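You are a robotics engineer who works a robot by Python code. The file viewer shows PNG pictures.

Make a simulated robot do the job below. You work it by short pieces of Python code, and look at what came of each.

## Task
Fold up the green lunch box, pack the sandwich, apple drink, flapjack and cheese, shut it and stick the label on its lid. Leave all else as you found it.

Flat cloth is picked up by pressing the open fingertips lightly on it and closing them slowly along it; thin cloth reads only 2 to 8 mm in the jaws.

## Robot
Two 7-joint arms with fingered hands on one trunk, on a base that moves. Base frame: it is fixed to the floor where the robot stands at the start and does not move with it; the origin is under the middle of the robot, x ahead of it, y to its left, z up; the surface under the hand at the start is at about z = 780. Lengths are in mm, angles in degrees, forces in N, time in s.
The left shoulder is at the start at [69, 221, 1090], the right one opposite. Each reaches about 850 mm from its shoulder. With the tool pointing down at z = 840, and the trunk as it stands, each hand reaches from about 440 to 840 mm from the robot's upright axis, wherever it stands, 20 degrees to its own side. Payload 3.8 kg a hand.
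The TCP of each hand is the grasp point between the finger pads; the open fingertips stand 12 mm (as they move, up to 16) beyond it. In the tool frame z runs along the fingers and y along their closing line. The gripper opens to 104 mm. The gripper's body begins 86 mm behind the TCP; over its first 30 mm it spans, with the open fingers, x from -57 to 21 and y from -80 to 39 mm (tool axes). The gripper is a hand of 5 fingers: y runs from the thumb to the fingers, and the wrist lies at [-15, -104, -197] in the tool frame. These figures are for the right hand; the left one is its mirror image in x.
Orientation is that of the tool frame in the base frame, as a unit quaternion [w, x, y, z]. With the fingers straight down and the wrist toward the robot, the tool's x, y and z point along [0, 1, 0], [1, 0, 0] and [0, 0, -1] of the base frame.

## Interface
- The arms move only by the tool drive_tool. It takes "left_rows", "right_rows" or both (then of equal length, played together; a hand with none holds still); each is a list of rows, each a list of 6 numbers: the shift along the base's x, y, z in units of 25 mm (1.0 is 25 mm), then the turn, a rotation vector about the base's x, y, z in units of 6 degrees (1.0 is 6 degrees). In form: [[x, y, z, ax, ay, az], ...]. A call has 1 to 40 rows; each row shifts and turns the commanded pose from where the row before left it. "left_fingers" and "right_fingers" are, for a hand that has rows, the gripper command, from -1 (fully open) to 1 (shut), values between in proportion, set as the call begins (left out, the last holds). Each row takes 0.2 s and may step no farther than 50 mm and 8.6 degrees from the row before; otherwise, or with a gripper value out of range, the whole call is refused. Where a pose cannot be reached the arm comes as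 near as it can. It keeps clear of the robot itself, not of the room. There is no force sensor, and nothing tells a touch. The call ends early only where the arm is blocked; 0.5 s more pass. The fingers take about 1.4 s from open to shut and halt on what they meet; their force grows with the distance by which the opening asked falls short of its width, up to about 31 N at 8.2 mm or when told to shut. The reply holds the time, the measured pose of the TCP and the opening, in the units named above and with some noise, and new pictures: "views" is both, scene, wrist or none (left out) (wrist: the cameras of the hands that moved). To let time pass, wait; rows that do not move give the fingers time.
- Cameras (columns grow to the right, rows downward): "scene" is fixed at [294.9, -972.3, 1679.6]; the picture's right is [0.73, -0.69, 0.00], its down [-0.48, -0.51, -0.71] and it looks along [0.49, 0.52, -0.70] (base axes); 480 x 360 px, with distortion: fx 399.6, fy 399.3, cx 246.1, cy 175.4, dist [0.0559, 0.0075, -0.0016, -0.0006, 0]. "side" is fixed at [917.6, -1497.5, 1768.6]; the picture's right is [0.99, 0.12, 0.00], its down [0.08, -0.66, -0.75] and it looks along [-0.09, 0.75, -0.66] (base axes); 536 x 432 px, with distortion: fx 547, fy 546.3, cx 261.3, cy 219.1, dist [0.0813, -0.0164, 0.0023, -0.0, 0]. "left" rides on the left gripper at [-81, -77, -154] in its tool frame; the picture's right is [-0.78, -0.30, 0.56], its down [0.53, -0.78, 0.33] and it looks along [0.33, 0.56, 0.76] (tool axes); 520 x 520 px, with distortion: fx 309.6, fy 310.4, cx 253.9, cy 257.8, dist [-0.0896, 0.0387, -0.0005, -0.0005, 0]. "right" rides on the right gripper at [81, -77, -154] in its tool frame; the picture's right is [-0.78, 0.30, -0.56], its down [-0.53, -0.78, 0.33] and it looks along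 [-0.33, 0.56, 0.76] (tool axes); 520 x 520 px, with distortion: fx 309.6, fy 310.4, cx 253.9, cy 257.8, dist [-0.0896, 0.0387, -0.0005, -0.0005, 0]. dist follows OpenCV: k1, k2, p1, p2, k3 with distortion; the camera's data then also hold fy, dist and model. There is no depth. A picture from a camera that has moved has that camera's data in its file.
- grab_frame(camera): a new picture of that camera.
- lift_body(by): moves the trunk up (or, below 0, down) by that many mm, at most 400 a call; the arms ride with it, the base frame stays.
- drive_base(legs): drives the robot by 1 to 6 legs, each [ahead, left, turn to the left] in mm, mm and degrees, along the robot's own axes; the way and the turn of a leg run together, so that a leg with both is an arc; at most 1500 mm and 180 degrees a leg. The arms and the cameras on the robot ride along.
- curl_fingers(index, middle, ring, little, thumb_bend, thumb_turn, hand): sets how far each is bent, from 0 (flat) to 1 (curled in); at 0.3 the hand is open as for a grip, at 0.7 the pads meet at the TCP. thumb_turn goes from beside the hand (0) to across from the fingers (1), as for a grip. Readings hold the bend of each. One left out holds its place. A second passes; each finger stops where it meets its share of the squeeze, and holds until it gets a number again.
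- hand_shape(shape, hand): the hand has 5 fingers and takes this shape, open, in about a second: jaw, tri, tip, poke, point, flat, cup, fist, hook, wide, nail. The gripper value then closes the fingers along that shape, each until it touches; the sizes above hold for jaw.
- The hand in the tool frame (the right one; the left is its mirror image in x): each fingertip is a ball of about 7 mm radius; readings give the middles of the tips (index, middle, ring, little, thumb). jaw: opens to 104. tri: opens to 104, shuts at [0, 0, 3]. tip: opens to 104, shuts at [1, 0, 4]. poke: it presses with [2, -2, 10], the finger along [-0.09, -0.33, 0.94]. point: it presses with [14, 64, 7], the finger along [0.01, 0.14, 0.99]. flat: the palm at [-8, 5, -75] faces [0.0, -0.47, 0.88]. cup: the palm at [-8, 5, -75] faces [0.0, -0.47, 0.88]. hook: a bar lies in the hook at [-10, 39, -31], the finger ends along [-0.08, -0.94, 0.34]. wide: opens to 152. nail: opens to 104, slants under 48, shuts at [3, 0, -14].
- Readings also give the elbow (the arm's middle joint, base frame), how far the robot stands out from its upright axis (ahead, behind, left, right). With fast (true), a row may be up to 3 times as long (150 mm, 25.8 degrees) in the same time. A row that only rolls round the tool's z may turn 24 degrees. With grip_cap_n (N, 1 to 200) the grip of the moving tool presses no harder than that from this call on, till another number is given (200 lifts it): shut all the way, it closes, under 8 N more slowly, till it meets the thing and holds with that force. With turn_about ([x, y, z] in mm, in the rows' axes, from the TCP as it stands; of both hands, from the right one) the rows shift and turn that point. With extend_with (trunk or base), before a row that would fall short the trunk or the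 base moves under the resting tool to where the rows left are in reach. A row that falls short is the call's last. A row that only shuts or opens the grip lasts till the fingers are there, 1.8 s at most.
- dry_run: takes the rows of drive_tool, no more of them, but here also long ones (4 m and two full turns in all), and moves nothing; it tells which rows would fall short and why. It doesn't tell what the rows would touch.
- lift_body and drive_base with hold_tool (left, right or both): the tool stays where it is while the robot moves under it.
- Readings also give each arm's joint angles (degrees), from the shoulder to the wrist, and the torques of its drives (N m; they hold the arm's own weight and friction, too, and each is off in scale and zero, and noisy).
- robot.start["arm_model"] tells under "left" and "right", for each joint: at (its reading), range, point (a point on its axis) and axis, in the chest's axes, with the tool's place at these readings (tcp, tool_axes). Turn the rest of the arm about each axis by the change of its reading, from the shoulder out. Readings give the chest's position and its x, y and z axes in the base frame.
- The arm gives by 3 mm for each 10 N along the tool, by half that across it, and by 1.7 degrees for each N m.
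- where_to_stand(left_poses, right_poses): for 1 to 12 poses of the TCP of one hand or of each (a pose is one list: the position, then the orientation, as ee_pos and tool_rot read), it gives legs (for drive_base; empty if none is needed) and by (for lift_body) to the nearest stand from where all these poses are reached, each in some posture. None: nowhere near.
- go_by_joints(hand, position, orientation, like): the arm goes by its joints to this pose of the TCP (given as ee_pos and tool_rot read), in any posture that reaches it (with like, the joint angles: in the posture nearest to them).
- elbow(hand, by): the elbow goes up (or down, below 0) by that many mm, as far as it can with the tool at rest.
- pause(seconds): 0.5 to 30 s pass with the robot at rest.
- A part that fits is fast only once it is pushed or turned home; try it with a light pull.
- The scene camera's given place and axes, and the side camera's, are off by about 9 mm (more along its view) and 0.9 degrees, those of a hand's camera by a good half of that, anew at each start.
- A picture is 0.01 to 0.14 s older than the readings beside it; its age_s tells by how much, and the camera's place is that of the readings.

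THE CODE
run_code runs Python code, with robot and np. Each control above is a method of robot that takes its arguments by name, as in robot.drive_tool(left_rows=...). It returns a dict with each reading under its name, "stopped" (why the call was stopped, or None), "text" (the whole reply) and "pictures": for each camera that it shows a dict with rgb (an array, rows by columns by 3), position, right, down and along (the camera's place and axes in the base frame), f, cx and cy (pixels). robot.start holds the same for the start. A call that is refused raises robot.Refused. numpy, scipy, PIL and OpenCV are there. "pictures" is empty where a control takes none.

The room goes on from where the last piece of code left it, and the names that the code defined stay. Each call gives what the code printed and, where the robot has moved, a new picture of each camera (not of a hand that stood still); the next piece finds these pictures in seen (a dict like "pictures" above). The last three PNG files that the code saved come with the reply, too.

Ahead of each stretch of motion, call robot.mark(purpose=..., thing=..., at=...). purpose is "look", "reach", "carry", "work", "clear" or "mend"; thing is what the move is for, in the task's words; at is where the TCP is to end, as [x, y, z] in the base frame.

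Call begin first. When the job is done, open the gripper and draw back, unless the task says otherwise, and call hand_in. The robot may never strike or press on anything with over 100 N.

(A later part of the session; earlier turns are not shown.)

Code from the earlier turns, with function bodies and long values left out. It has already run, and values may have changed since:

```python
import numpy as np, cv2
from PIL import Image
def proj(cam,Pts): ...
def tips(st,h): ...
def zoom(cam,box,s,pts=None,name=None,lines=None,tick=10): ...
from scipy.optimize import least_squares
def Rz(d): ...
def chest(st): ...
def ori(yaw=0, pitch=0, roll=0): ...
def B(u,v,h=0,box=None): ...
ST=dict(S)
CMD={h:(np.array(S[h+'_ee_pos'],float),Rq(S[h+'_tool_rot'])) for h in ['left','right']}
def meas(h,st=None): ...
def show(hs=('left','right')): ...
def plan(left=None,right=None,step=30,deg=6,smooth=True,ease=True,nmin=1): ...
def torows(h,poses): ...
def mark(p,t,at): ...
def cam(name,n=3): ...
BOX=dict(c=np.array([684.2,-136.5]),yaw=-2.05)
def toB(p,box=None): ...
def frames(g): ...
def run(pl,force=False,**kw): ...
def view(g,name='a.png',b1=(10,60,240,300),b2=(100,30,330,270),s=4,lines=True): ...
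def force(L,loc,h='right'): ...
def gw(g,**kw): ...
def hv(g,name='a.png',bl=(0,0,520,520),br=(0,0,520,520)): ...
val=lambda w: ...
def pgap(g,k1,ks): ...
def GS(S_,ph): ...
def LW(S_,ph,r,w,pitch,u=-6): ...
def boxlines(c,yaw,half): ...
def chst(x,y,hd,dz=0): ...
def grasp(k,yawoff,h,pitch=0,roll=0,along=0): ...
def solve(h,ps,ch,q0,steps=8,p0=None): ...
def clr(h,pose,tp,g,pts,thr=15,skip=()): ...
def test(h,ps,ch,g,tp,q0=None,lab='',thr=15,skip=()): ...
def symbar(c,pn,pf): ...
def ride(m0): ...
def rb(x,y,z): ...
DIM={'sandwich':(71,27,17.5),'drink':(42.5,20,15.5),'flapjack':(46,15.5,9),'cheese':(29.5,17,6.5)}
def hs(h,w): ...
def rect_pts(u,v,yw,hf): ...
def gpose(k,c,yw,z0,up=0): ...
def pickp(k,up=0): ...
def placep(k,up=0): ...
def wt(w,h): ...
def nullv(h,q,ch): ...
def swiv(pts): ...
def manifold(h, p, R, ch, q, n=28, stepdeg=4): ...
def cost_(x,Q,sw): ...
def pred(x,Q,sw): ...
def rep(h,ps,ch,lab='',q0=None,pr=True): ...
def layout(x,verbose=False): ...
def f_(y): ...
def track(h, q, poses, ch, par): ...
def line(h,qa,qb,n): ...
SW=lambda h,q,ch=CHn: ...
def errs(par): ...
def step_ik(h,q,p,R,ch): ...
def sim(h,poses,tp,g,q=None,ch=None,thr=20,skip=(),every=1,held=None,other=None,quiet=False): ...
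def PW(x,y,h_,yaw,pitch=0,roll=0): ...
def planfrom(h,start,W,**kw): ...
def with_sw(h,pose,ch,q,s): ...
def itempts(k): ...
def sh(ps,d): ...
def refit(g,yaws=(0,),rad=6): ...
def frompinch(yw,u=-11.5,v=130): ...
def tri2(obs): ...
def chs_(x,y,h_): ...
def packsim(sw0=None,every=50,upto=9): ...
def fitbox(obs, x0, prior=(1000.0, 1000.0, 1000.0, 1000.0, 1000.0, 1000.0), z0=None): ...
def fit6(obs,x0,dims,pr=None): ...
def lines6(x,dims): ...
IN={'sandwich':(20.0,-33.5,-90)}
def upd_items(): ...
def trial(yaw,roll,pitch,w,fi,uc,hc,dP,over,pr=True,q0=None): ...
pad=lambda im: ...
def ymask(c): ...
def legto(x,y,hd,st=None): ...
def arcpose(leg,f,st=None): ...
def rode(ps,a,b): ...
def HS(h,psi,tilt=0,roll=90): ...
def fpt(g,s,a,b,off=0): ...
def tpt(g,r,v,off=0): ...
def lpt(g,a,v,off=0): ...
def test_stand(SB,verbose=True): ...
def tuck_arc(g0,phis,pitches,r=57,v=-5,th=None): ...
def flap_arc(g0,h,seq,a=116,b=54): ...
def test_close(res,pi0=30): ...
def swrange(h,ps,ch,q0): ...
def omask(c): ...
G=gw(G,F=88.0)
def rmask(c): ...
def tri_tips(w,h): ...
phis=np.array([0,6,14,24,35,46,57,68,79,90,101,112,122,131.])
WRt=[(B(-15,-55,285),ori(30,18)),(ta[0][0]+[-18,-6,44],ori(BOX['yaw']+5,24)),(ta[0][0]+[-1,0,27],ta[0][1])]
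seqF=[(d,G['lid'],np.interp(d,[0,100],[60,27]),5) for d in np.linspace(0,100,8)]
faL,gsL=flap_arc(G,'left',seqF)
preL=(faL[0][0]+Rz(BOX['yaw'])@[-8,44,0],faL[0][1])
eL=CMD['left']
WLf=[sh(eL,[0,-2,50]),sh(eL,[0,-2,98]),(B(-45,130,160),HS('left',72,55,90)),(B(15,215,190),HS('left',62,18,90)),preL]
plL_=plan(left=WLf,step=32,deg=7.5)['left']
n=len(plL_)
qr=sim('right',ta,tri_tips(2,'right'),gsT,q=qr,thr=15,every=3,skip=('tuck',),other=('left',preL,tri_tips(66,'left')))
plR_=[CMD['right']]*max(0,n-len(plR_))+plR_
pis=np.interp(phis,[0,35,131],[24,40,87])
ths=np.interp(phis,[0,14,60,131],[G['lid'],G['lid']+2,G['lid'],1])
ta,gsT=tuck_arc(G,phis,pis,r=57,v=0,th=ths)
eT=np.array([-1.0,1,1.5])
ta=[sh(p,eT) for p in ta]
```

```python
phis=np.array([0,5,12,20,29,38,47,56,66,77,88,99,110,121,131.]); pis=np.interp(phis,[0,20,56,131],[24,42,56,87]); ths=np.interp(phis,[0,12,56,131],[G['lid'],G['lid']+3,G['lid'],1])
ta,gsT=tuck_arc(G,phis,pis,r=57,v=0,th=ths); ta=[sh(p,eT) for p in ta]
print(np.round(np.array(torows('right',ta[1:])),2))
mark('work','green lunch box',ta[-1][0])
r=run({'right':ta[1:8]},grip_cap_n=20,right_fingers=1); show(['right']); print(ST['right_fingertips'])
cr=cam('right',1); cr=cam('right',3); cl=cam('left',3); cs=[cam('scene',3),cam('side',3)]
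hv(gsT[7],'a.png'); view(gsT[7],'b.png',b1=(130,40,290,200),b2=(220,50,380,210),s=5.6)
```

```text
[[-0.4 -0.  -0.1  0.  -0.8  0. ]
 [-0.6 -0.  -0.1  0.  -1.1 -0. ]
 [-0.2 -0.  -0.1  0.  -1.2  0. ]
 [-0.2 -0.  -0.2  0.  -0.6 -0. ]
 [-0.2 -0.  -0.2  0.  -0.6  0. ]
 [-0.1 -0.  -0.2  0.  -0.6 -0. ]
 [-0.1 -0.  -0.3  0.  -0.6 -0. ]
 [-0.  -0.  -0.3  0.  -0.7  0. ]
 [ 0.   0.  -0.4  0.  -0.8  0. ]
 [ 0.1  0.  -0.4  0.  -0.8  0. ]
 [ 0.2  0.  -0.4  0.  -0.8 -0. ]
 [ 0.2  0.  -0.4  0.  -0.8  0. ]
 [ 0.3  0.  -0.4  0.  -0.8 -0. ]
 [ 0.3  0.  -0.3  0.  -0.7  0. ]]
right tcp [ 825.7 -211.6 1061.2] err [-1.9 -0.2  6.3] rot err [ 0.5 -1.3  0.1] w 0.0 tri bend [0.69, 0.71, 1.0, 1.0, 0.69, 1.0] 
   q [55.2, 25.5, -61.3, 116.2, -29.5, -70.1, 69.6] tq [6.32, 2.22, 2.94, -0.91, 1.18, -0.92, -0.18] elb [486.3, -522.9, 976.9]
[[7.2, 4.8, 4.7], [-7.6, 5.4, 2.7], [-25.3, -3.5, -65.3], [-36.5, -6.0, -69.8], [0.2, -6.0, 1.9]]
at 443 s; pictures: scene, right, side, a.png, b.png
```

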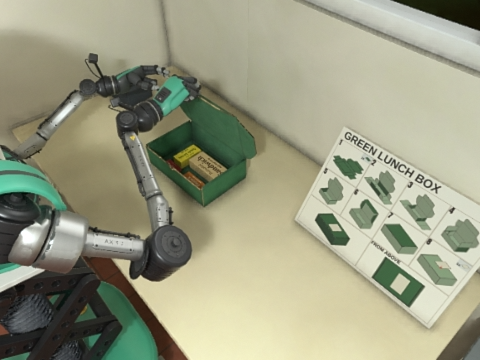

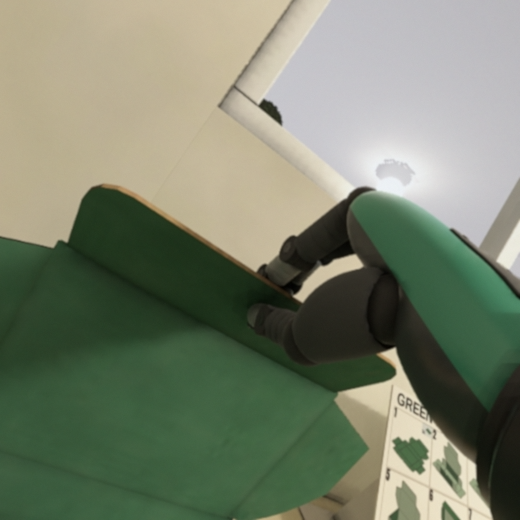

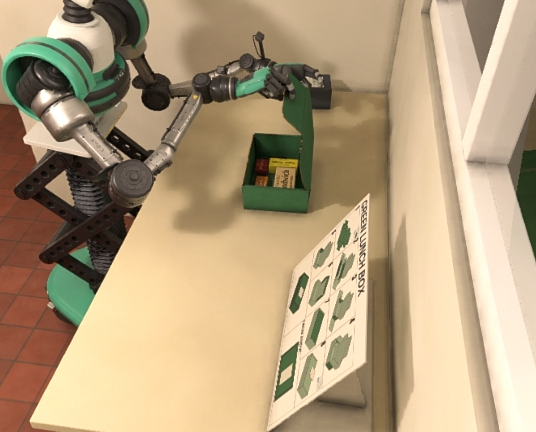

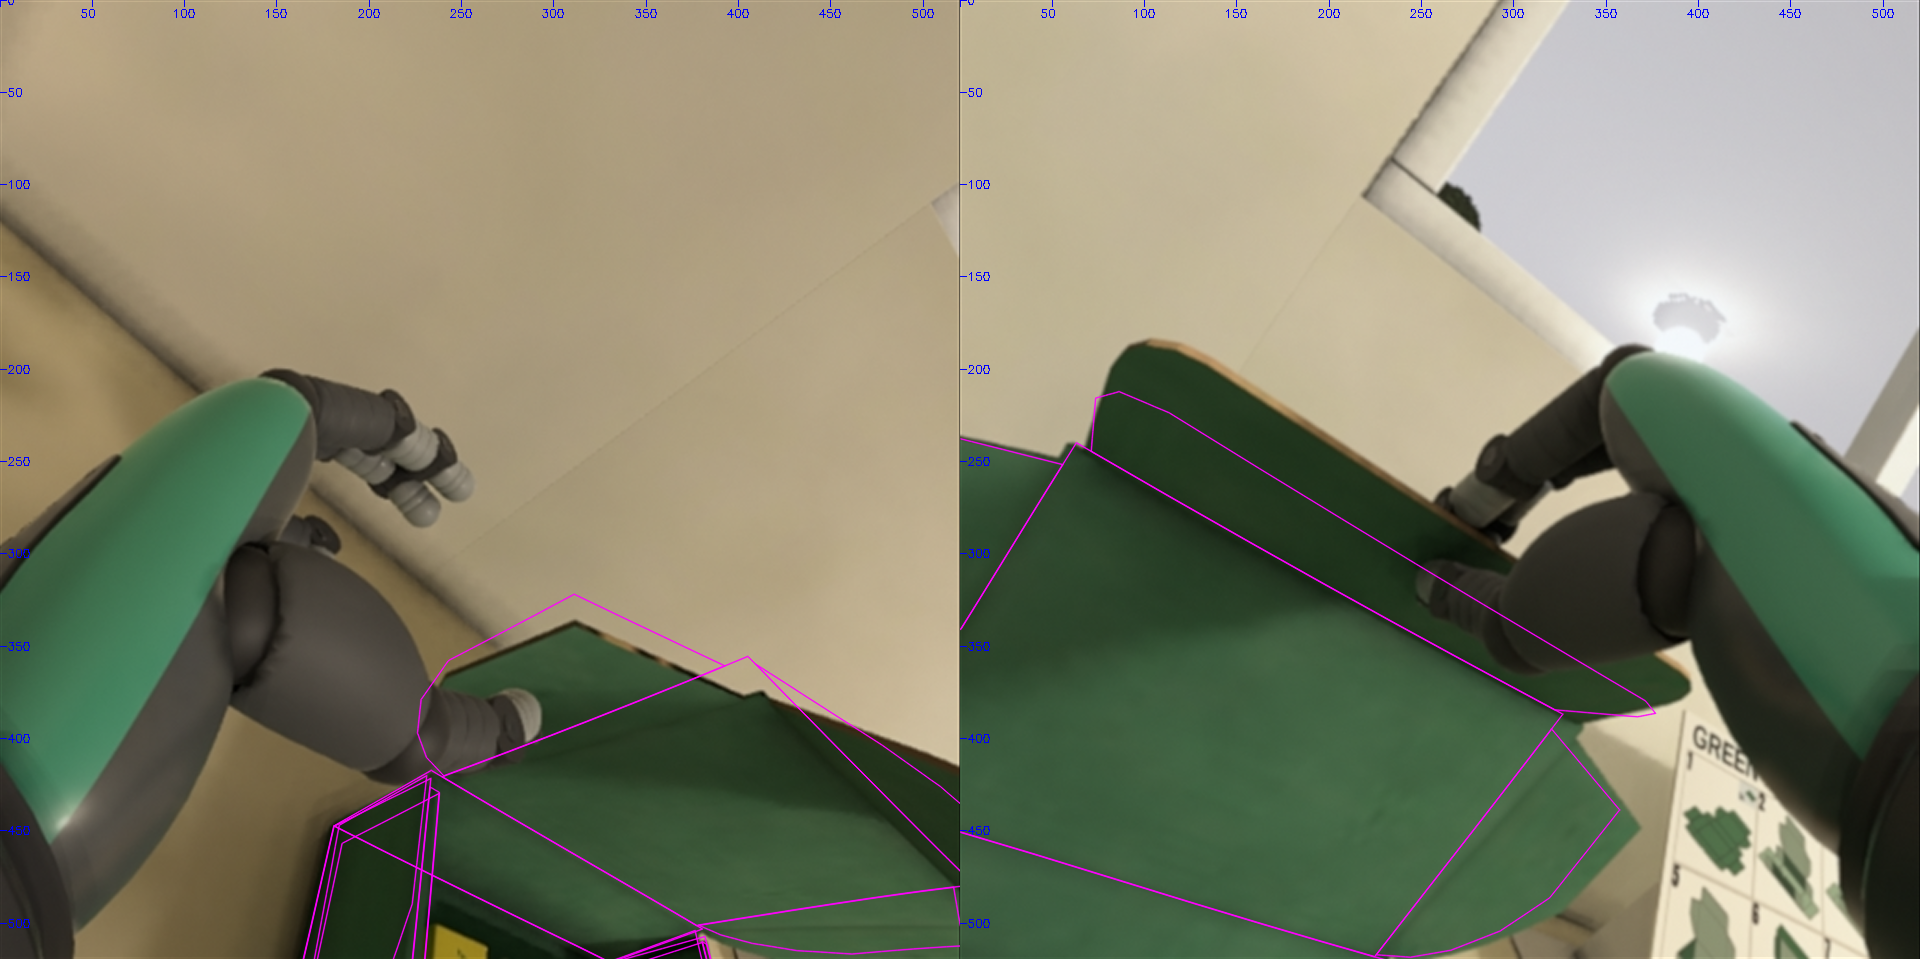

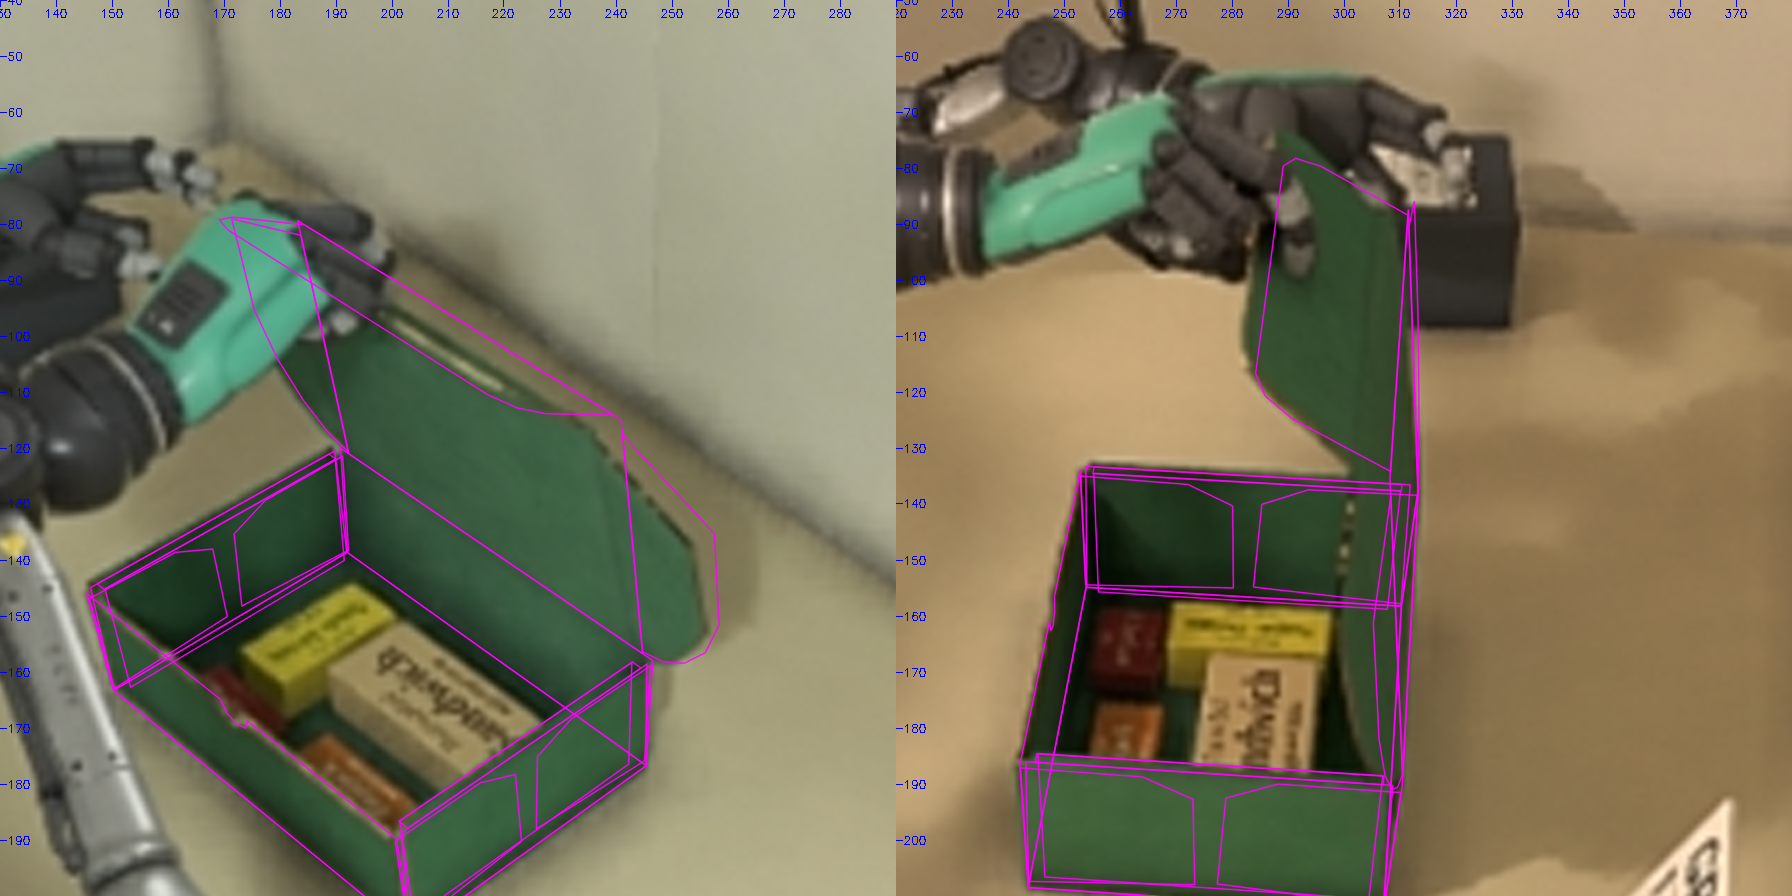

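```python
def pickfit(g,keys,picks,prior=None,lines=None):
    g0=dict(g)
    def rs(x):
        gg=dict(g); gg.update(zip(keys,x)); Fm=frames(gg); r=[]
        for c,k,uv,px in picks: r+=list(proj(c,Fm[k][0]@np.array([uv[0],uv[1],0.])+Fm[k][1])-np.array(px))
        for c,k,uv0,uv1,px in (lines or []):
            P_=np.linspace([*uv0,0],[*uv1,0],60)@Fm[k][0].T+Fm[k][1]; q=proj(c,P_); i=np.clip(np.linalg.norm(q-px,axis=1).argmin(),0,58); d=q[i+1]-q[i]; d/=np.linalg.norm(d); e=np.array(px)-q[i]; r.append(d[0]*e[1]-d[1]*e[0])
        r+=[(gg[k]-g0[k])/(prior or {}).get(k,100) for k in keys]
        return np.array(r)
    s=least_squares(rs,[g[k] for k in keys]); gg=dict(g); gg.update(zip(keys,map(float,s.x))); print({k:round(gg[k],1) for k in keys},'res',np.round(s.fun[:-len(keys)],1)); return gg
g_=pickfit(gw(G,lid=14,tuck=28),['lid','tuck'],[(cl,'dL',(302.3,189.5),(312,337)),(cl,'lid',(332.5,123),(413,375)),(cr,'lid',(332.5,123),(61,241)),(cr,'dR',(302.3,-189.5),(368,449)),(cr,'tuck',(403,97),(122,190)),(cr,'tuck',(397,-111),(395,372))])
T_=tips(ST,'right'); R_,t_=frames(g_)['tuck']; print(np.round((T_-t_)@R_-[332.5,0,0],1))
try: print(force(ST,[0,0,0],'right')[0])
except Exception as ex: print(ex)
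hv(g_,'a.png')
```

```text
{'lid': 13.9, 'tuck': 32.5} res [-1.3  0.4 -2.9  0.3 -7.6  4.  -4.6  0.4  8.1  7.2 -5.6  0.3]
[[ 52.4   8.1  -3.4]
 [ 54.4  -6.7  -3.5]
 [118.1 -24.8  21.5]
 [121.8 -36.   25.1]
 [ 52.5   1.1   7.8]]
[  3.3  -1.3 -13.3]
at 443 s; pictures: a.png
```

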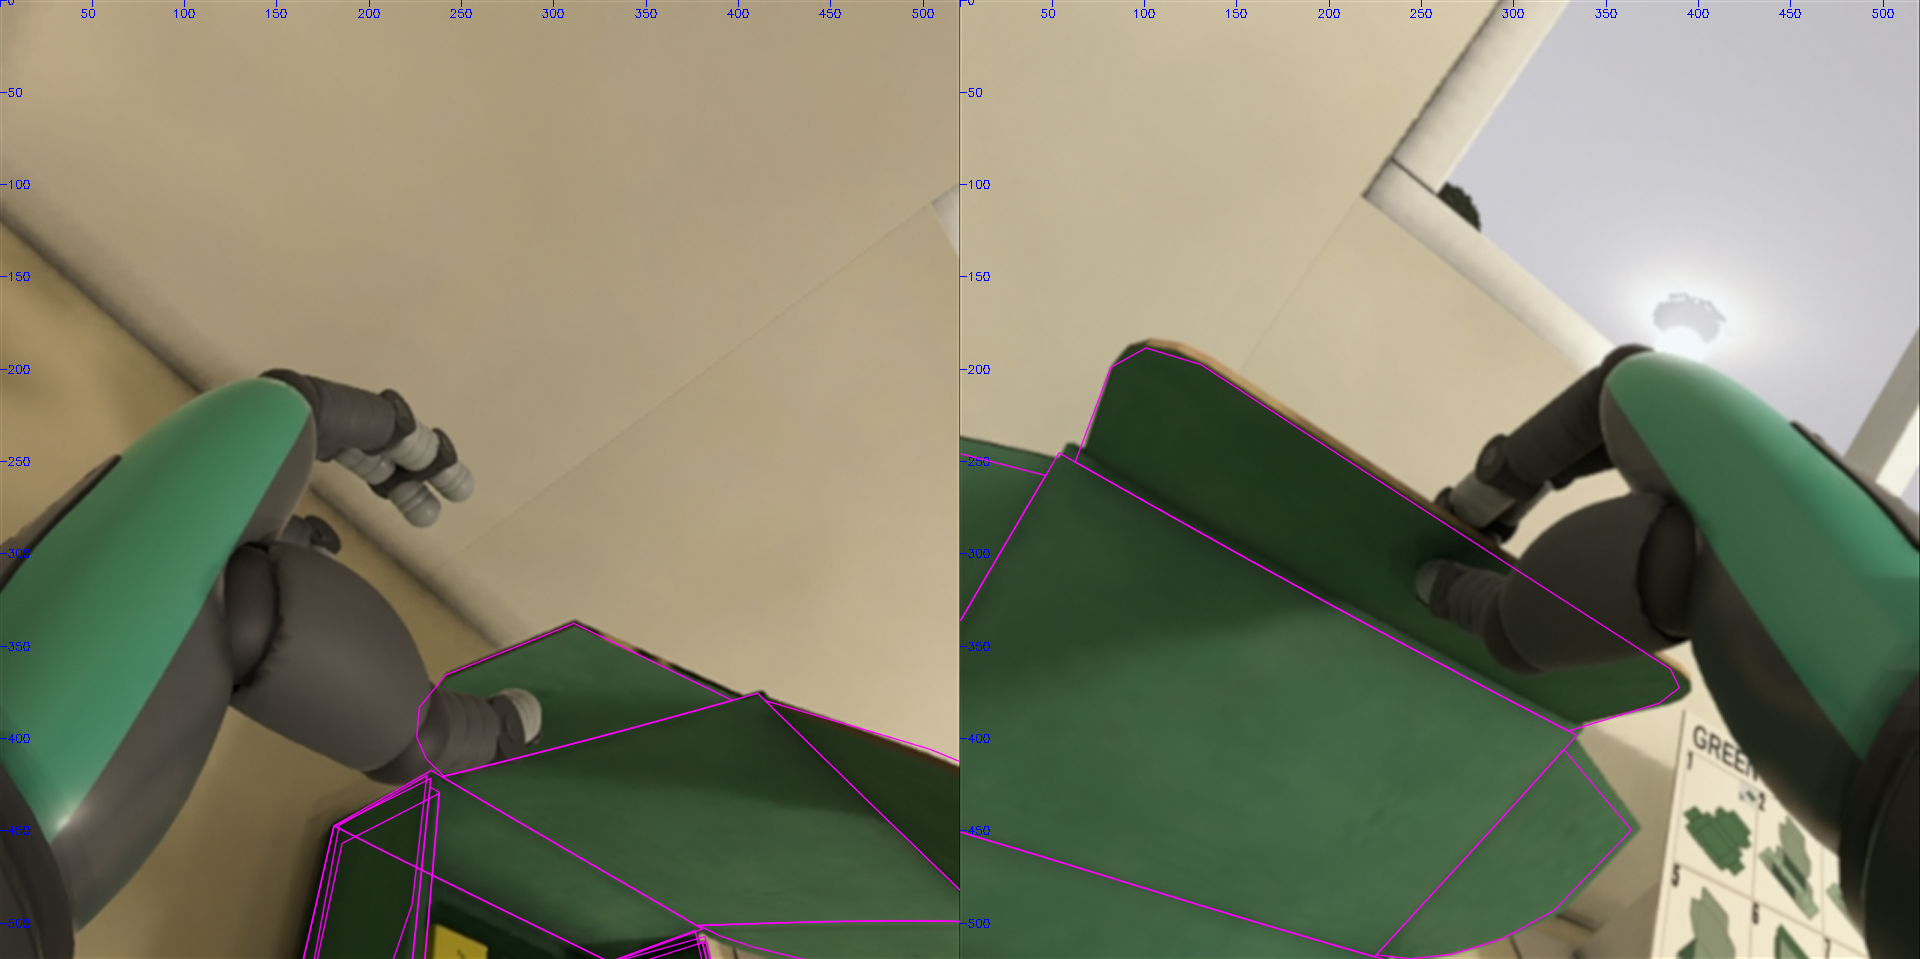

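```python
ph2=np.array([62,71,81,91,101,111,120,128,133.]); pis=np.interp(ph2,[56,133],[56,87]); ths=np.interp(ph2,[56,133],[G['lid'],1])
ta2,gs2=tuck_arc(G,ph2,pis,r=54.5,v=0,th=ths); ta2=[sh(p,eT) for p in ta2]
print(np.round(np.array(torows('right',ta2)),2))
sim('right',ta2,tri_tips(2,'right'),gs2,thr=18,every=4,skip=('tuck',))
r=run({'right':ta2},grip_cap_n=12,right_fingers=1); show(['right']); print(ST['right_fingertips']); print(force(ST,[0,0,0],'right')[0])
cr=cam('right',1); cr=cam('right',3); cl=cam('left',3); cs=[cam('scene',3),cam('side',3)]
hv(gs2[-1],'a.png'); view(gs2[-1],'b.png',b1=(130,40,290,200),b2=(220,50,380,210),s=5.6)
```

```text
[[ 0.1  0.  -0.2  0.  -0.4  0. ]
 [-0.  -0.  -0.3  0.  -0.6 -0. ]
 [ 0.1  0.  -0.3  0.  -0.7 -0. ]
 [ 0.1  0.  -0.3  0.  -0.7  0. ]
 [ 0.2  0.  -0.3  0.  -0.7  0. ]
 [ 0.2  0.  -0.3  0.  -0.7 -0. ]
 [ 0.2  0.  -0.3  0.  -0.6  0. ]
 [ 0.2  0.  -0.2  0.  -0.5 -0. ]
 [ 0.2  0.  -0.1  0.  -0.3  0. ]]
0 [829, -211, 1049] m29(j4) d385 sw53 elb [480, -523, 973] 
4 [837, -211, 1016] m39(j4) d427 sw55 elb [462, -522, 954] 
8 [858, -210, 991] m44(j2) d491 sw58 elb [471, -499, 950] 
right tcp [ 856.3 -210.7 1001.7] err [-1.6 -0.2 10.5] rot err [ 0.8 -2.8  0. ] w 0.0 tri bend [0.64, 0.68, 1.0, 1.0, 0.7, 1.0] 
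   q [50.9, 20.8, -74.1, 86.2, -86.4, -68.5, 116.6] tq [3.78, 0.51, 0.9, -0.28, 2.38, 1.66, -0.24] elb [474.3, -495.3, 952.5]
[[8.6, 6.4, 5.1], [-8.9, 8.5, 4.1], [-25.3, -3.5, -65.3], [-36.5, -6.0, -69.8], [0.8, -9.2, 3.5]]
[  2.9   0.8 -18.6]
at 446 s; pictures: scene, right, side, a.png, b.png
```

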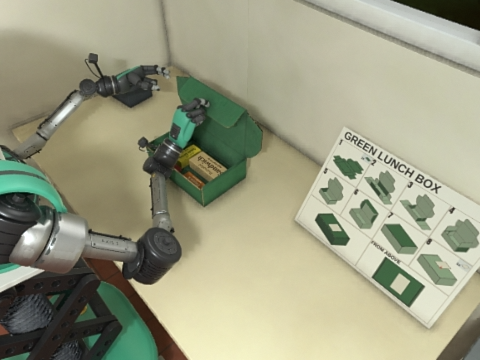

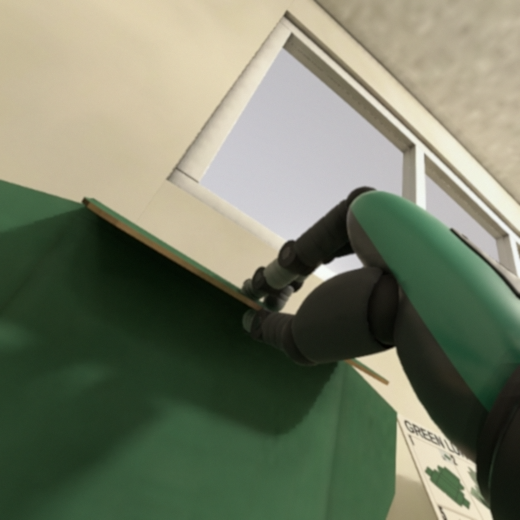

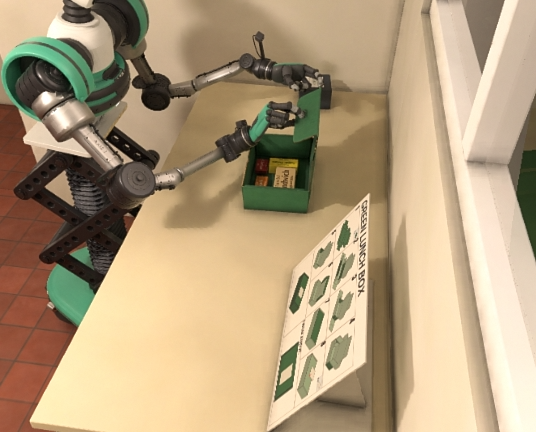

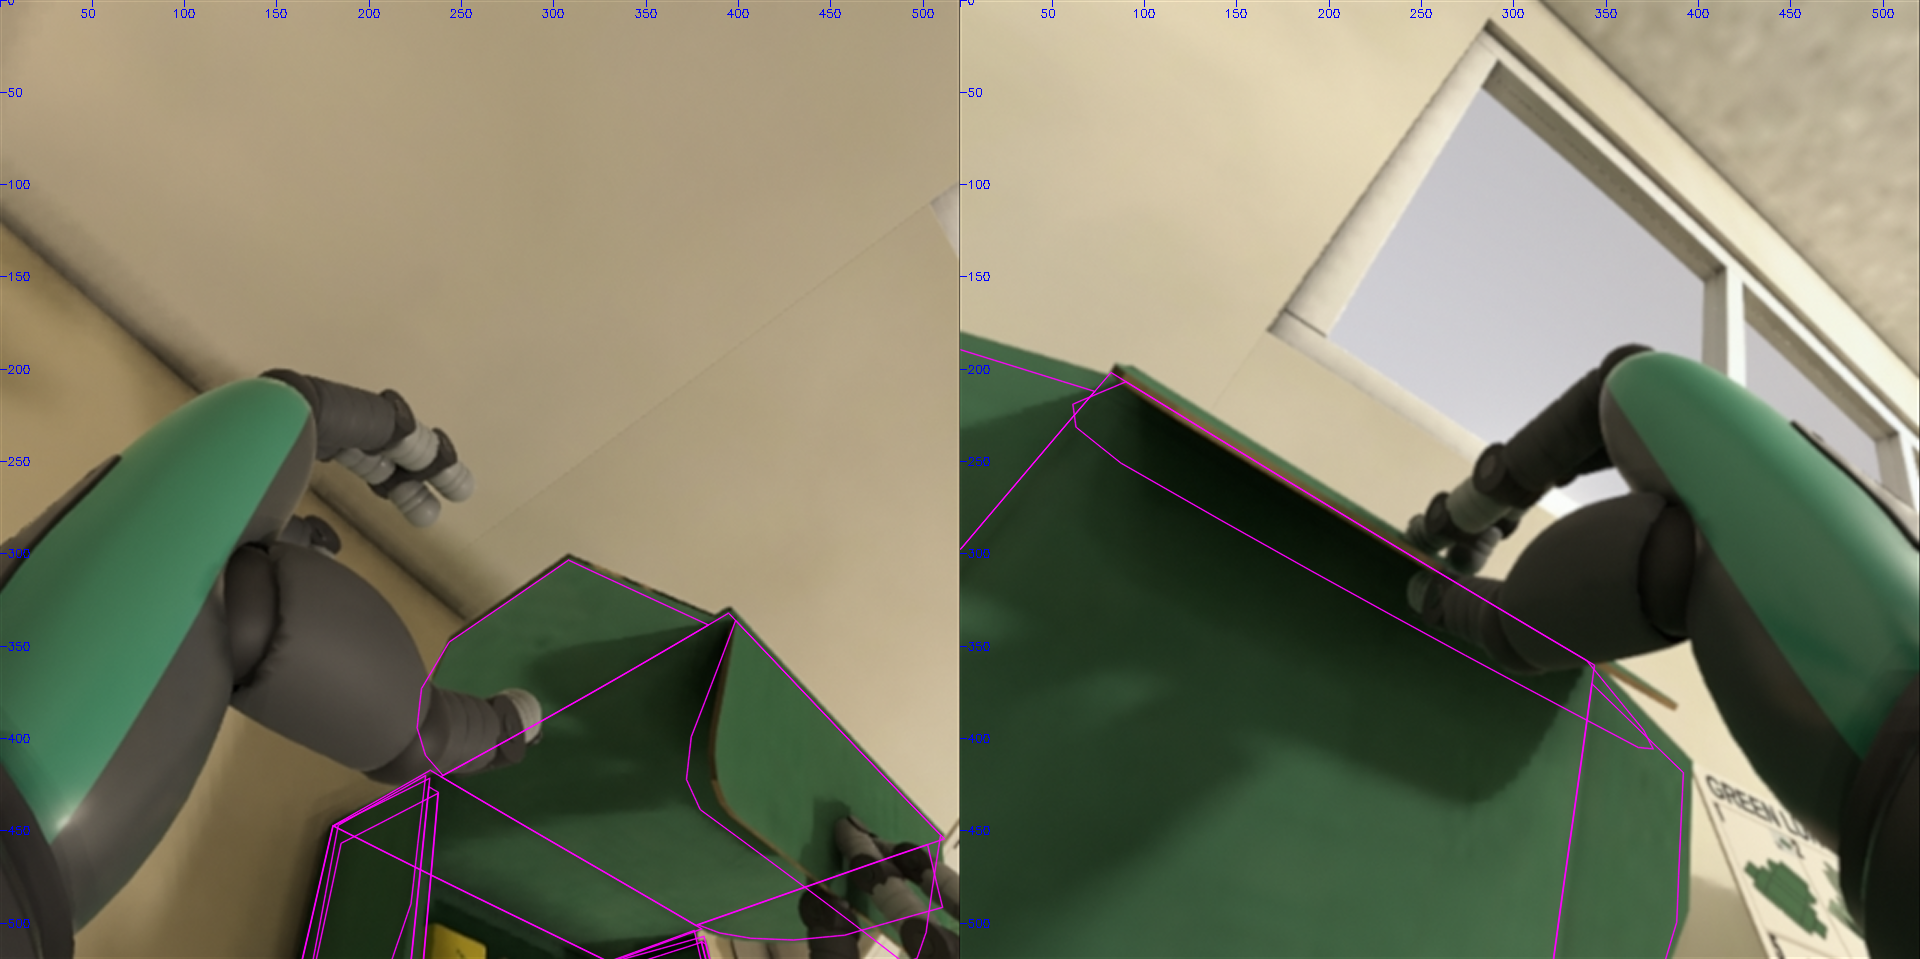

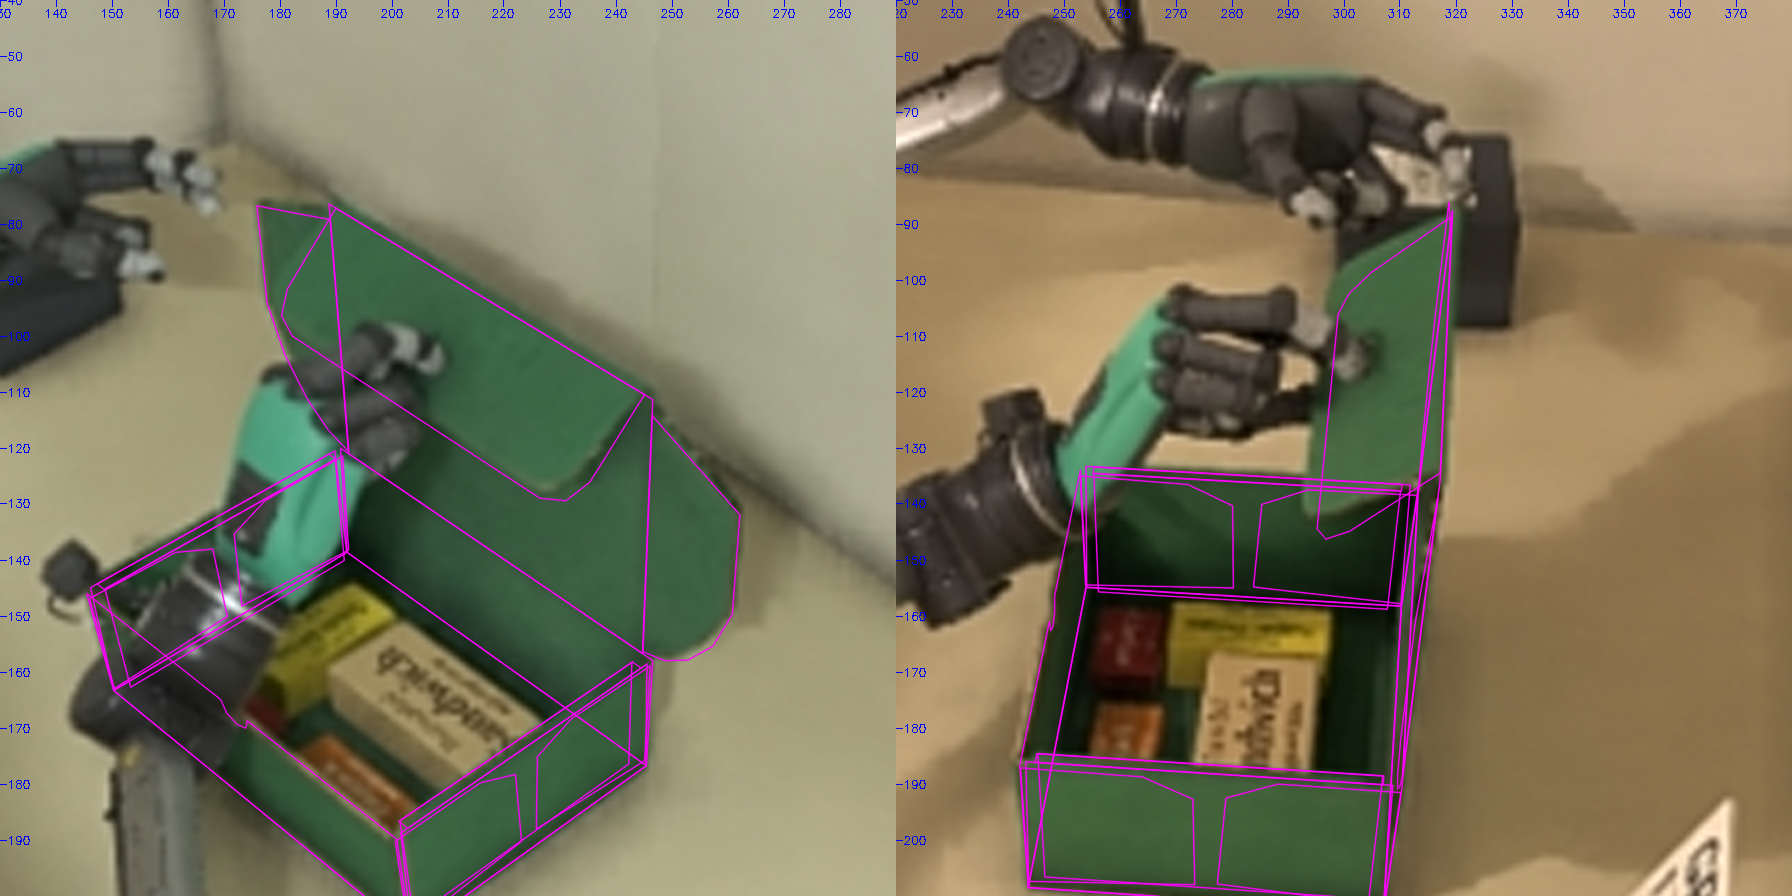

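```python
def tuckstate():
    c=cam('left',1); c=cam('left',2); return c
CL=[cl]; RD=[]
for ph in ([126,117],[108,99]):
    ph=np.array(ph,float); t_,_=tuck_arc(G,ph,np.interp(ph,[56,133],[60,87]),r=54.5,v=0,th=np.interp(ph,[56,133],[G['lid'],1]))
    r=run({'right':[sh(p,eT) for p in t_]}); p,_=meas('right'); print(ph[-1],p-CMD['right'][0],force(ST,[0,0,0],'right')[0],ST['right_joint torques']); CL.append(tuckstate()); RD.append(dict(ST))
ims=[zoom(c,(280,290,520,520),2.6,tick=20) for c in CL]; Image.fromarray(np.hstack(ims)).save('a.png')
for st in RD:
    T_=tips(st,'right'); m=toB(((T_[0]+T_[1])/2+T_[4])/2); print(m)
```

```text
117.0 [ 1.2 -1.6  5.8] [  2.    0.6 -13.5] [6.25, -0.46, 2.7, 1.38, 1.63, 0.85, -0.23]
99.0 [-0.5 -0.9  4.5] [ 1.4 -0.2 -8.3] [9.39, -0.08, 4.42, 2.46, 0.69, 0.17, -0.18]
[ 45.    0.  227.8]
[ 33.1   1.1 240.4]
at 447 s; pictures: scene, right, side, a.png
```

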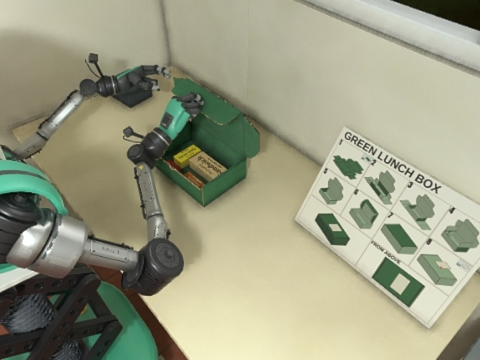

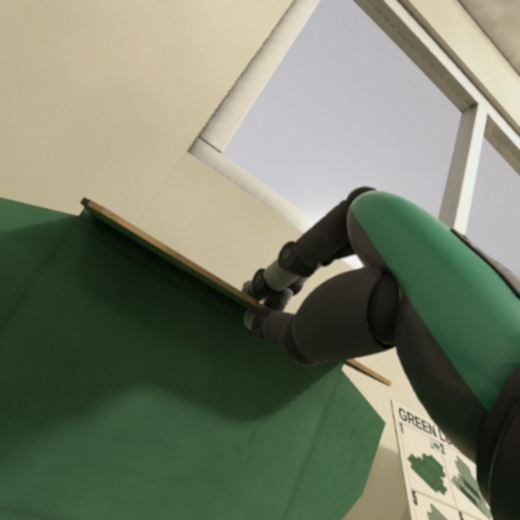

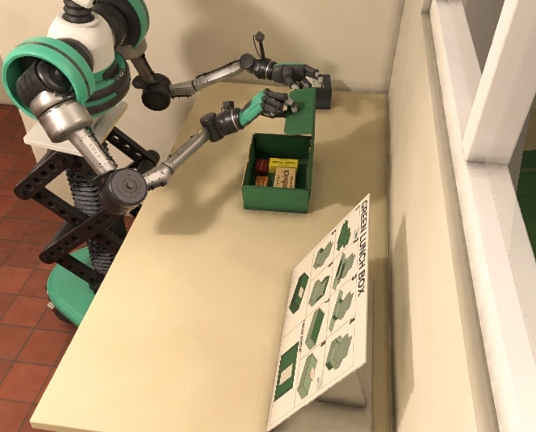

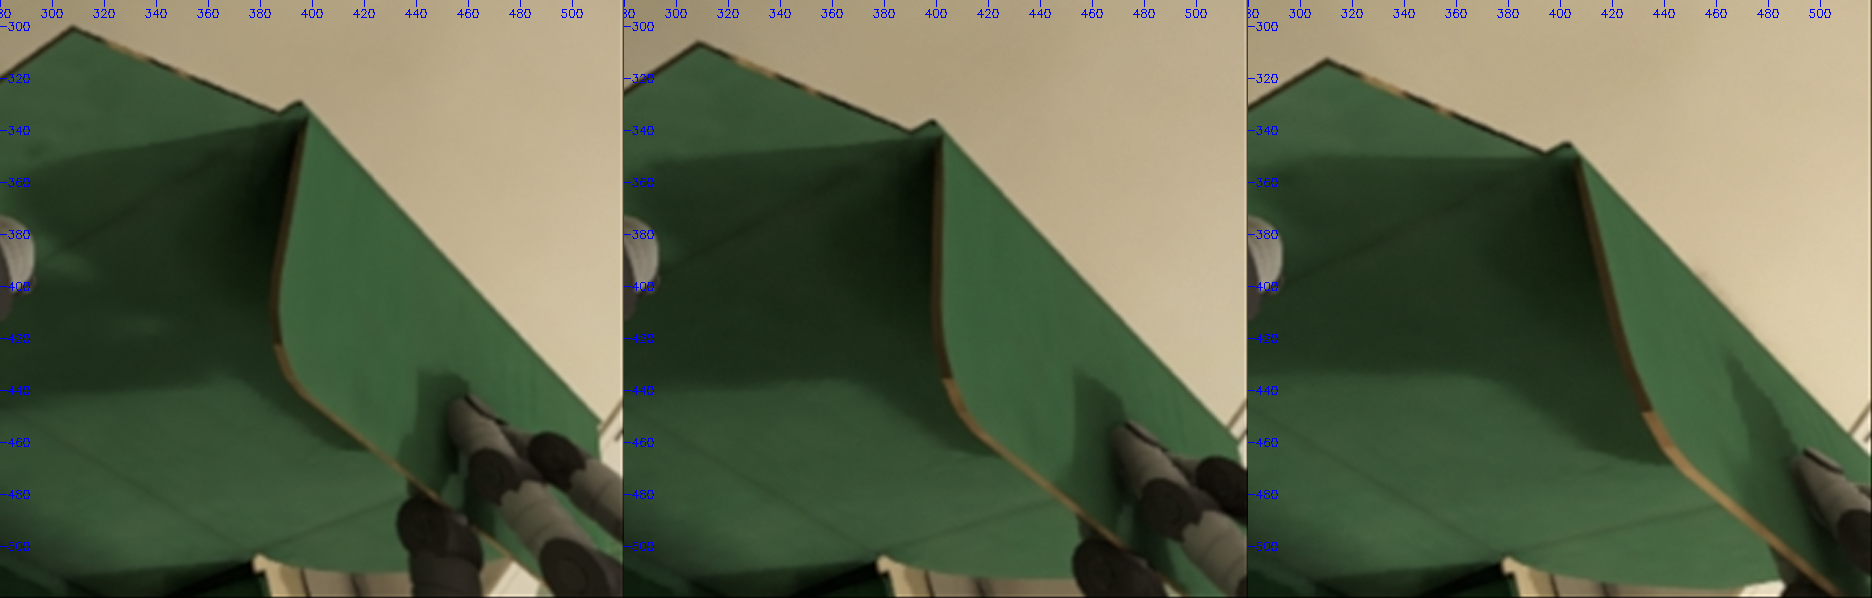

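```python
ph=np.array([89.,79,71]); tb,_=tuck_arc(G,ph,[72,69,67],r=54.5,v=0,th=[6.5,7.5,8]); tb=[sh(p,eT) for p in tb]
g1=gw(G,tuck=69,lid=8)
AF,BF=122,52
def flapseq(h,g0,psi0=60,psi1=28,tilt1=10,thE=56,dE=106):
    des=[0,7,16,26,37,48,59,70,81,91,100,dE]; seq=[(d,np.interp(d,[0,16,55,dE],[g0['lid'],g0['lid']+2,3,3]),np.interp(d,[0,26,dE],[psi0,psi0-14,psi1]),np.interp(d,[0,dE],[5,tilt1])) for d in des]
    seq2=[(dE,t,psi1,tilt1) for t in np.linspace(8,thE,9)]
    return flap_arc(g0,h,seq,AF,BF),flap_arc(g0,h,seq2,AF,BF)
(faR,gsR),(fbR,gbR)=flapseq('right',g1); (faL,gsL),(fbL,gbL)=flapseq('left',g1)
preR=(faR[0][0]+Rz(BOX['yaw'])@[-6,-36,0],faR[0][1]); st=tb[-1]
WRf=[sh(st,[-30,0,10]),(B(-25,-70,262),HS('right',10,18,30)),(B(5,-170,225),HS('right',35,10,65)),(B(48,-222,203),HS('right',55,6,86)),preR]
p1=planfrom('right',st,WRf,step=32,deg=7.5); print(len(p1))
ch=chest(ST); q=sim('right',tb,tri_tips(2,'right'),g1,quiet=True)
q=sim('right',p1,tri_tips(46,'right'),g1,q=q,thr=15,every=3)
for h,qq,pre,fa,gs,fb,gb in (('right',q,preR,faR,gsR,fbR,gbR),('left',np.array(ST['left_joint angles']),CMD['left'],faL,gsL,fbL,gbL)):
    for s in ((20,32) if h=='right' else (14,30,42)):
        q2,el,el0=with_sw(h,pre,ch,qq,s); print('==',h,'sw',s,'elbow',np.round(el),'from',np.round(el0))
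        gb_=[gw(g,dL=99,dR=99) for g in gb]
        q2=sim(h,planfrom(h,pre,[fa[0]],step=15)+fa,tri_tips(2,h),g1,q=q2,thr=-50,every=6)
        q2=sim(h,fb,tri_tips(2,h),gb_,q=q2,thr=12,every=4,skip=('dL','dR','table'))
```

```text
16
0 [808, -211, 1047] m27(j4) d377 sw52 elb [460, -529, 956] 
3 [784, -250, 1046] m20(j4) d348 sw49 elb [425, -552, 942] 
6 [786, -312, 1033] m17(j4) d332 sw53 elb [382, -599, 954] 
9 [808, -369, 1010] m21(j4) d353 sw62 elb [349, -637, 980] 
12 [836, -420, 989] m1(j7) d402 sw70 elb [338, -657, 1005] 
15 [886, -424, 981] m1(j7) d475 sw73 elb [388, -648, 1021] 
== right sw 20 elbow [ 388. -648. 1021.] from [ 388. -648. 1021.]
0 [886, -418, 981] m1(j7) d474 sw73 elb [390, -647, 1021] 
6 [872, -386, 979] m2(j7) d432 sw71 elb [384, -645, 1012] 
12 [847, -345, 982] m9(j7) d383 sw61 elb [401, -613, 980] 
15 [848, -322, 982] m13(j7) d388 sw56 elb [420, -583, 963] 
0 [838, -322, 977] m12(j7) d380 sw56 elb [413, -587, 961] 
4 [795, -324, 942] m6(j7) d360 sw56 elb [383, -599, 954] 
7 [775, -324, 907] m1(j7) d365 sw56 elb [365, -602, 948] tuck/th3:10 SR/lit5:9 IR/lit6:12
8 [770, -324, 893] m1(j7) d370 sw53 elb [353, -595, 938] F/lit7:2 tuck/th3:3 SR/lit6:-3 IR/lit6:1
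== right sw 32 elbow [ 388. -648. 1021.] from [ 388. -648. 1021.]
0 [886, -418, 981] m1(j7) d474 sw73 elb [390, -647, 1021] 
6 [872, -386, 979] m2(j7) d432 sw71 elb [384, -645, 1012] 
12 [847, -345, 982] m9(j7) d383 sw61 elb [401, -613, 980] 
15 [848, -322, 982] m13(j7) d388 sw56 elb [420, -583, 963] 
0 [838, -322, 977] m12(j7) d380 sw56 elb [413, -587, 961] 
4 [795, -324, 942] m6(j7) d360 sw56 elb [383, -599, 954] 
7 [775, -324, 907] m1(j7) d365 sw56 elb [365, -602, 948] tuck/th3:10 SR/lit5:9 IR/lit6:12
8 [770, -324, 893] m1(j7) d370 sw53 elb [353, -595, 938] F/lit7:2 tuck/th3:3 SR/lit6:-3 IR/lit6:1
== left sw 14 elbow [364. 107. 877.] from [365.  98. 875.]
0 [871, 7, 976] m37(j2) d426 sw14 elb [365, 103, 877] 
6 [871, -34, 980] m27(j2) d410 sw4 elb [364, 54, 868] 
12 [842, -69, 982] m1(j2) d365 sw-25 elb [313, -79, 882] 
16 [841, -102, 982] m1(j2) d380 sw-24 elb [312, -84, 884] 
0 [831, -102, 977] m1(j2) d373 sw-25 elb [300, -84, 883] 
4 [788, -103, 942] m1(j2) d357 sw-30 elb [246, -82, 888] 
7 [768, -104, 907] m1(j2) d364 sw-33 elb [219, -81, 894] tuck/th3:10 SL/lit5:9 IL/lit6:12
8 [764, -104, 893] m1(j2) d369 sw-34 elb [214, -80, 896] F/lit7:2 tuck/th3:3 SL/lit6:-3 IL/lit6:1
== left sw 30 elbow [359. 161. 897.] from [365.  98. 875.]
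0 [871, 7, 976] m39(j4) d426 sw28 elb [361, 156, 895] 
6 [871, -34, 980] m35(j4) d410 sw14 elb [362, 95, 874] 
12 [842, -69, 982] m2(j2) d365 sw-23 elb [313, -74, 880] 
16 [841, -102, 982] m2(j2) d380 sw-23 elb [313, -79, 882] 
0 [831, -102, 977] m2(j2) d373 sw-24 elb [301, -79, 881] 
4 [788, -103, 942] m1(j2) d357 sw-29 elb [246, -81, 887] 
7 [768, -104, 907] m1(j2) d364 sw-33 elb [219, -81, 894] tuck/th3:10 SL/lit5:9 IL/lit6:12
8 [764, -104, 893] m1(j2) d369 sw-34 elb [214, -80, 896] F/lit7:2 tuck/th3:3 SL/lit6:-3 IL/lit6:1
== left sw 42 elbow [361. 202. 923.] from [365.  98. 875.]
0 [871, 7, 976] m39(j4) d426 sw40 elb [363, 196, 919] 
6 [871, -34, 980] m35(j4) d410 sw22 elb [364, 127, 883] 
12 [842, -69, 982] m5(j2) d365 sw-20 elb [314, -60, 875] 
16 [841, -102, 982] m1(j2) d380 sw-24 elb [312, -83, 883] 
0 [831, -102, 977] m1(j2) d373 sw-25 elb [300, -83, 883] 
4 [788, -103, 942] m1(j2) d357 sw-30 elb [246, -82, 888] 
7 [768, -104, 907] m1(j2) d364 sw-33 elb [219, -81, 894] tuck/th3:10 SL/lit5:9 IL/lit6:12
8 [764, -104, 893] m1(j2) d369 sw-34 elb [214, -80, 896] F/lit7:2 tuck/th3:3 SL/lit6:-3 IL/lit6:1
at 447 s; pictures: none, as the robot has not moved
```

```python
for psi1,tilt1 in ((28,10),(34,10),(34,4),(38,6)):
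    (faR,gsR),(fbR,gbR)=flapseq('right',g1,psi1=psi1,tilt1=tilt1,thE=58)
    print(psi1,tilt1,[clr('right',fbR[i],tri_tips(2,'right')+[0,0,0],gw(gbR[i],dL=99,dR=99),np.zeros((7,3)),14,('dL','dR','table')) for i in (7,8)])
(faR,gsR),(fbR,gbR)=flapseq('right',g1,psi1=33,tilt1=7,thE=56); (faL,gsL),(fbL,gbL)=flapseq('left',g1,psi1=33,tilt1=7,thE=56)
allR=tb+p1+[faR[0]]+faR[1::2]+fbR[::2]
print(len(allR),robot.dry_run(right_rows=torows('right',allR))['text'].split('\n')[0][:500])
allL=[faL[0]]+faL[1:]+fbL
print(len(allL),robot.dry_run(left_rows=torows('left',allL))['text'].split('\n')[0][:500])
q=sim('right',tb,tri_tips(2,'right'),g1,quiet=True); q=sim('right',p1[:1],tri_tips(2,'right'),g1,q=q,quiet=True)
for s in (35,22,10):
    q2,el,el0=with_sw('right',p1[0],ch,q,s); print('== sw',s,np.round(el),np.round(el0))
    sim('right',p1[1:]+planfrom('right',preR,[faR[0]],step=15)+faR+fbR,tri_tips(2,'right'),g1,q=q2,thr=-50,every=5)
```

```text
28 10 ['F/lit7:11 tuck/th3:8 SR/lit5:5 IR/lit6:8', 'F/lit7:-2 tuck/th3:1 SR/lit6:-7 IR/lit6:-1']
34 10 ['F/lit7:12 tuck/th3:10 SR/lit6:8 IR/lit6:11', 'F/lit7:-0 tuck/th3:3 SR/lit6:-2 IR/ring6:4']
34 4 ['F/lit7:7 SR/lit6:2 IR/lit6:6', 'F/lit7:-4 tuck/th3:9 SR/lit7:-4 IR/ring6:-0']
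38 6 ['F/lit7:11 SR/lit6:6 IR/lit6:10', 'F/lit7:1 tuck/th3:8 SR/ring6:-1 IR/ring6:3']
31 every row is in reach
21 every row is in reach
== sw 35 [ 423. -494.  912.] [ 460. -529.  956.]
0 [793, -213, 1050] m24(j4) d364 sw34 elb [413, -495, 907] 
5 [786, -312, 1033] m17(j4) d332 sw35 elb [342, -549, 903] 
10 [826, -403, 996] m28(j4) d381 sw51 elb [317, -611, 943] 
15 [886, -418, 981] m21(j7) d474 sw73 elb [391, -648, 1023] 
20 [882, -388, 980] m23(j7) d453 sw66 elb [388, -634, 999] 
25 [855, -363, 982] m23(j7) d397 sw50 elb [364, -596, 943] 
30 [848, -322, 982] m25(j7) d389 sw39 elb [376, -549, 914] 
35 [795, -324, 942] m18(j7) d363 sw38 elb [324, -560, 905] 
39 [771, -324, 893] m9(j7) d374 sw36 elb [291, -557, 899] 
== sw 22 [ 387. -452.  884.] [ 460. -529.  956.]
0 [793, -213, 1050] m24(j4) d364 sw20 elb [374, -451, 879] 
5 [786, -312, 1033] m17(j4) d332 sw18 elb [308, -485, 871] 
10 [826, -403, 996] m28(j4) d381 sw41 elb [309, -580, 916] 
15 [886, -418, 981] m40(j7) d474 sw74 elb [392, -649, 1025] 
20 [882, -388, 980] m43(j7) d453 sw62 elb [385, -626, 985] 
25 [855, -363, 982] m31(j4) d397 sw35 elb [348, -551, 905] 
30 [848, -322, 982] m30(j4) d389 sw21 elb [348, -486, 878] 
35 [795, -324, 942] m24(j4) d363 sw17 elb [284, -486, 870] 
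39 [771, -324, 893] m26(j4) d374 sw11 elb [243, -468, 868] 
== sw 10 [ 361. -415.  872.] [ 460. -529.  956.]
0 [793, -213, 1050] m24(j4) d364 sw9 elb [347, -413, 868] 
5 [786, -312, 1033] m17(j4) d332 sw6 elb [289, -437, 861] 
10 [826, -403, 996] m28(j4) d381 sw36 elb [307, -562, 904] 
15 [886, -418, 981] m52(j4) d474 sw75 elb [392, -650, 1027] 
20 [882, -388, 980] m46(j4) d453 sw59 elb [382, -620, 976] 
25 [855, -363, 982] m31(j4) d397 sw27 elb [341, -521, 889] 
30 [848, -322, 982] m30(j4) d389 sw10 elb [336, -443, 867] 
35 [795, -324, 942] m24(j4) d363 sw6 elb [269, -439, 861] 
39 [771, -324, 893] m26(j2) d374 sw-1 elb [228, -418, 864]
at 447 s; pictures: scene, side
```

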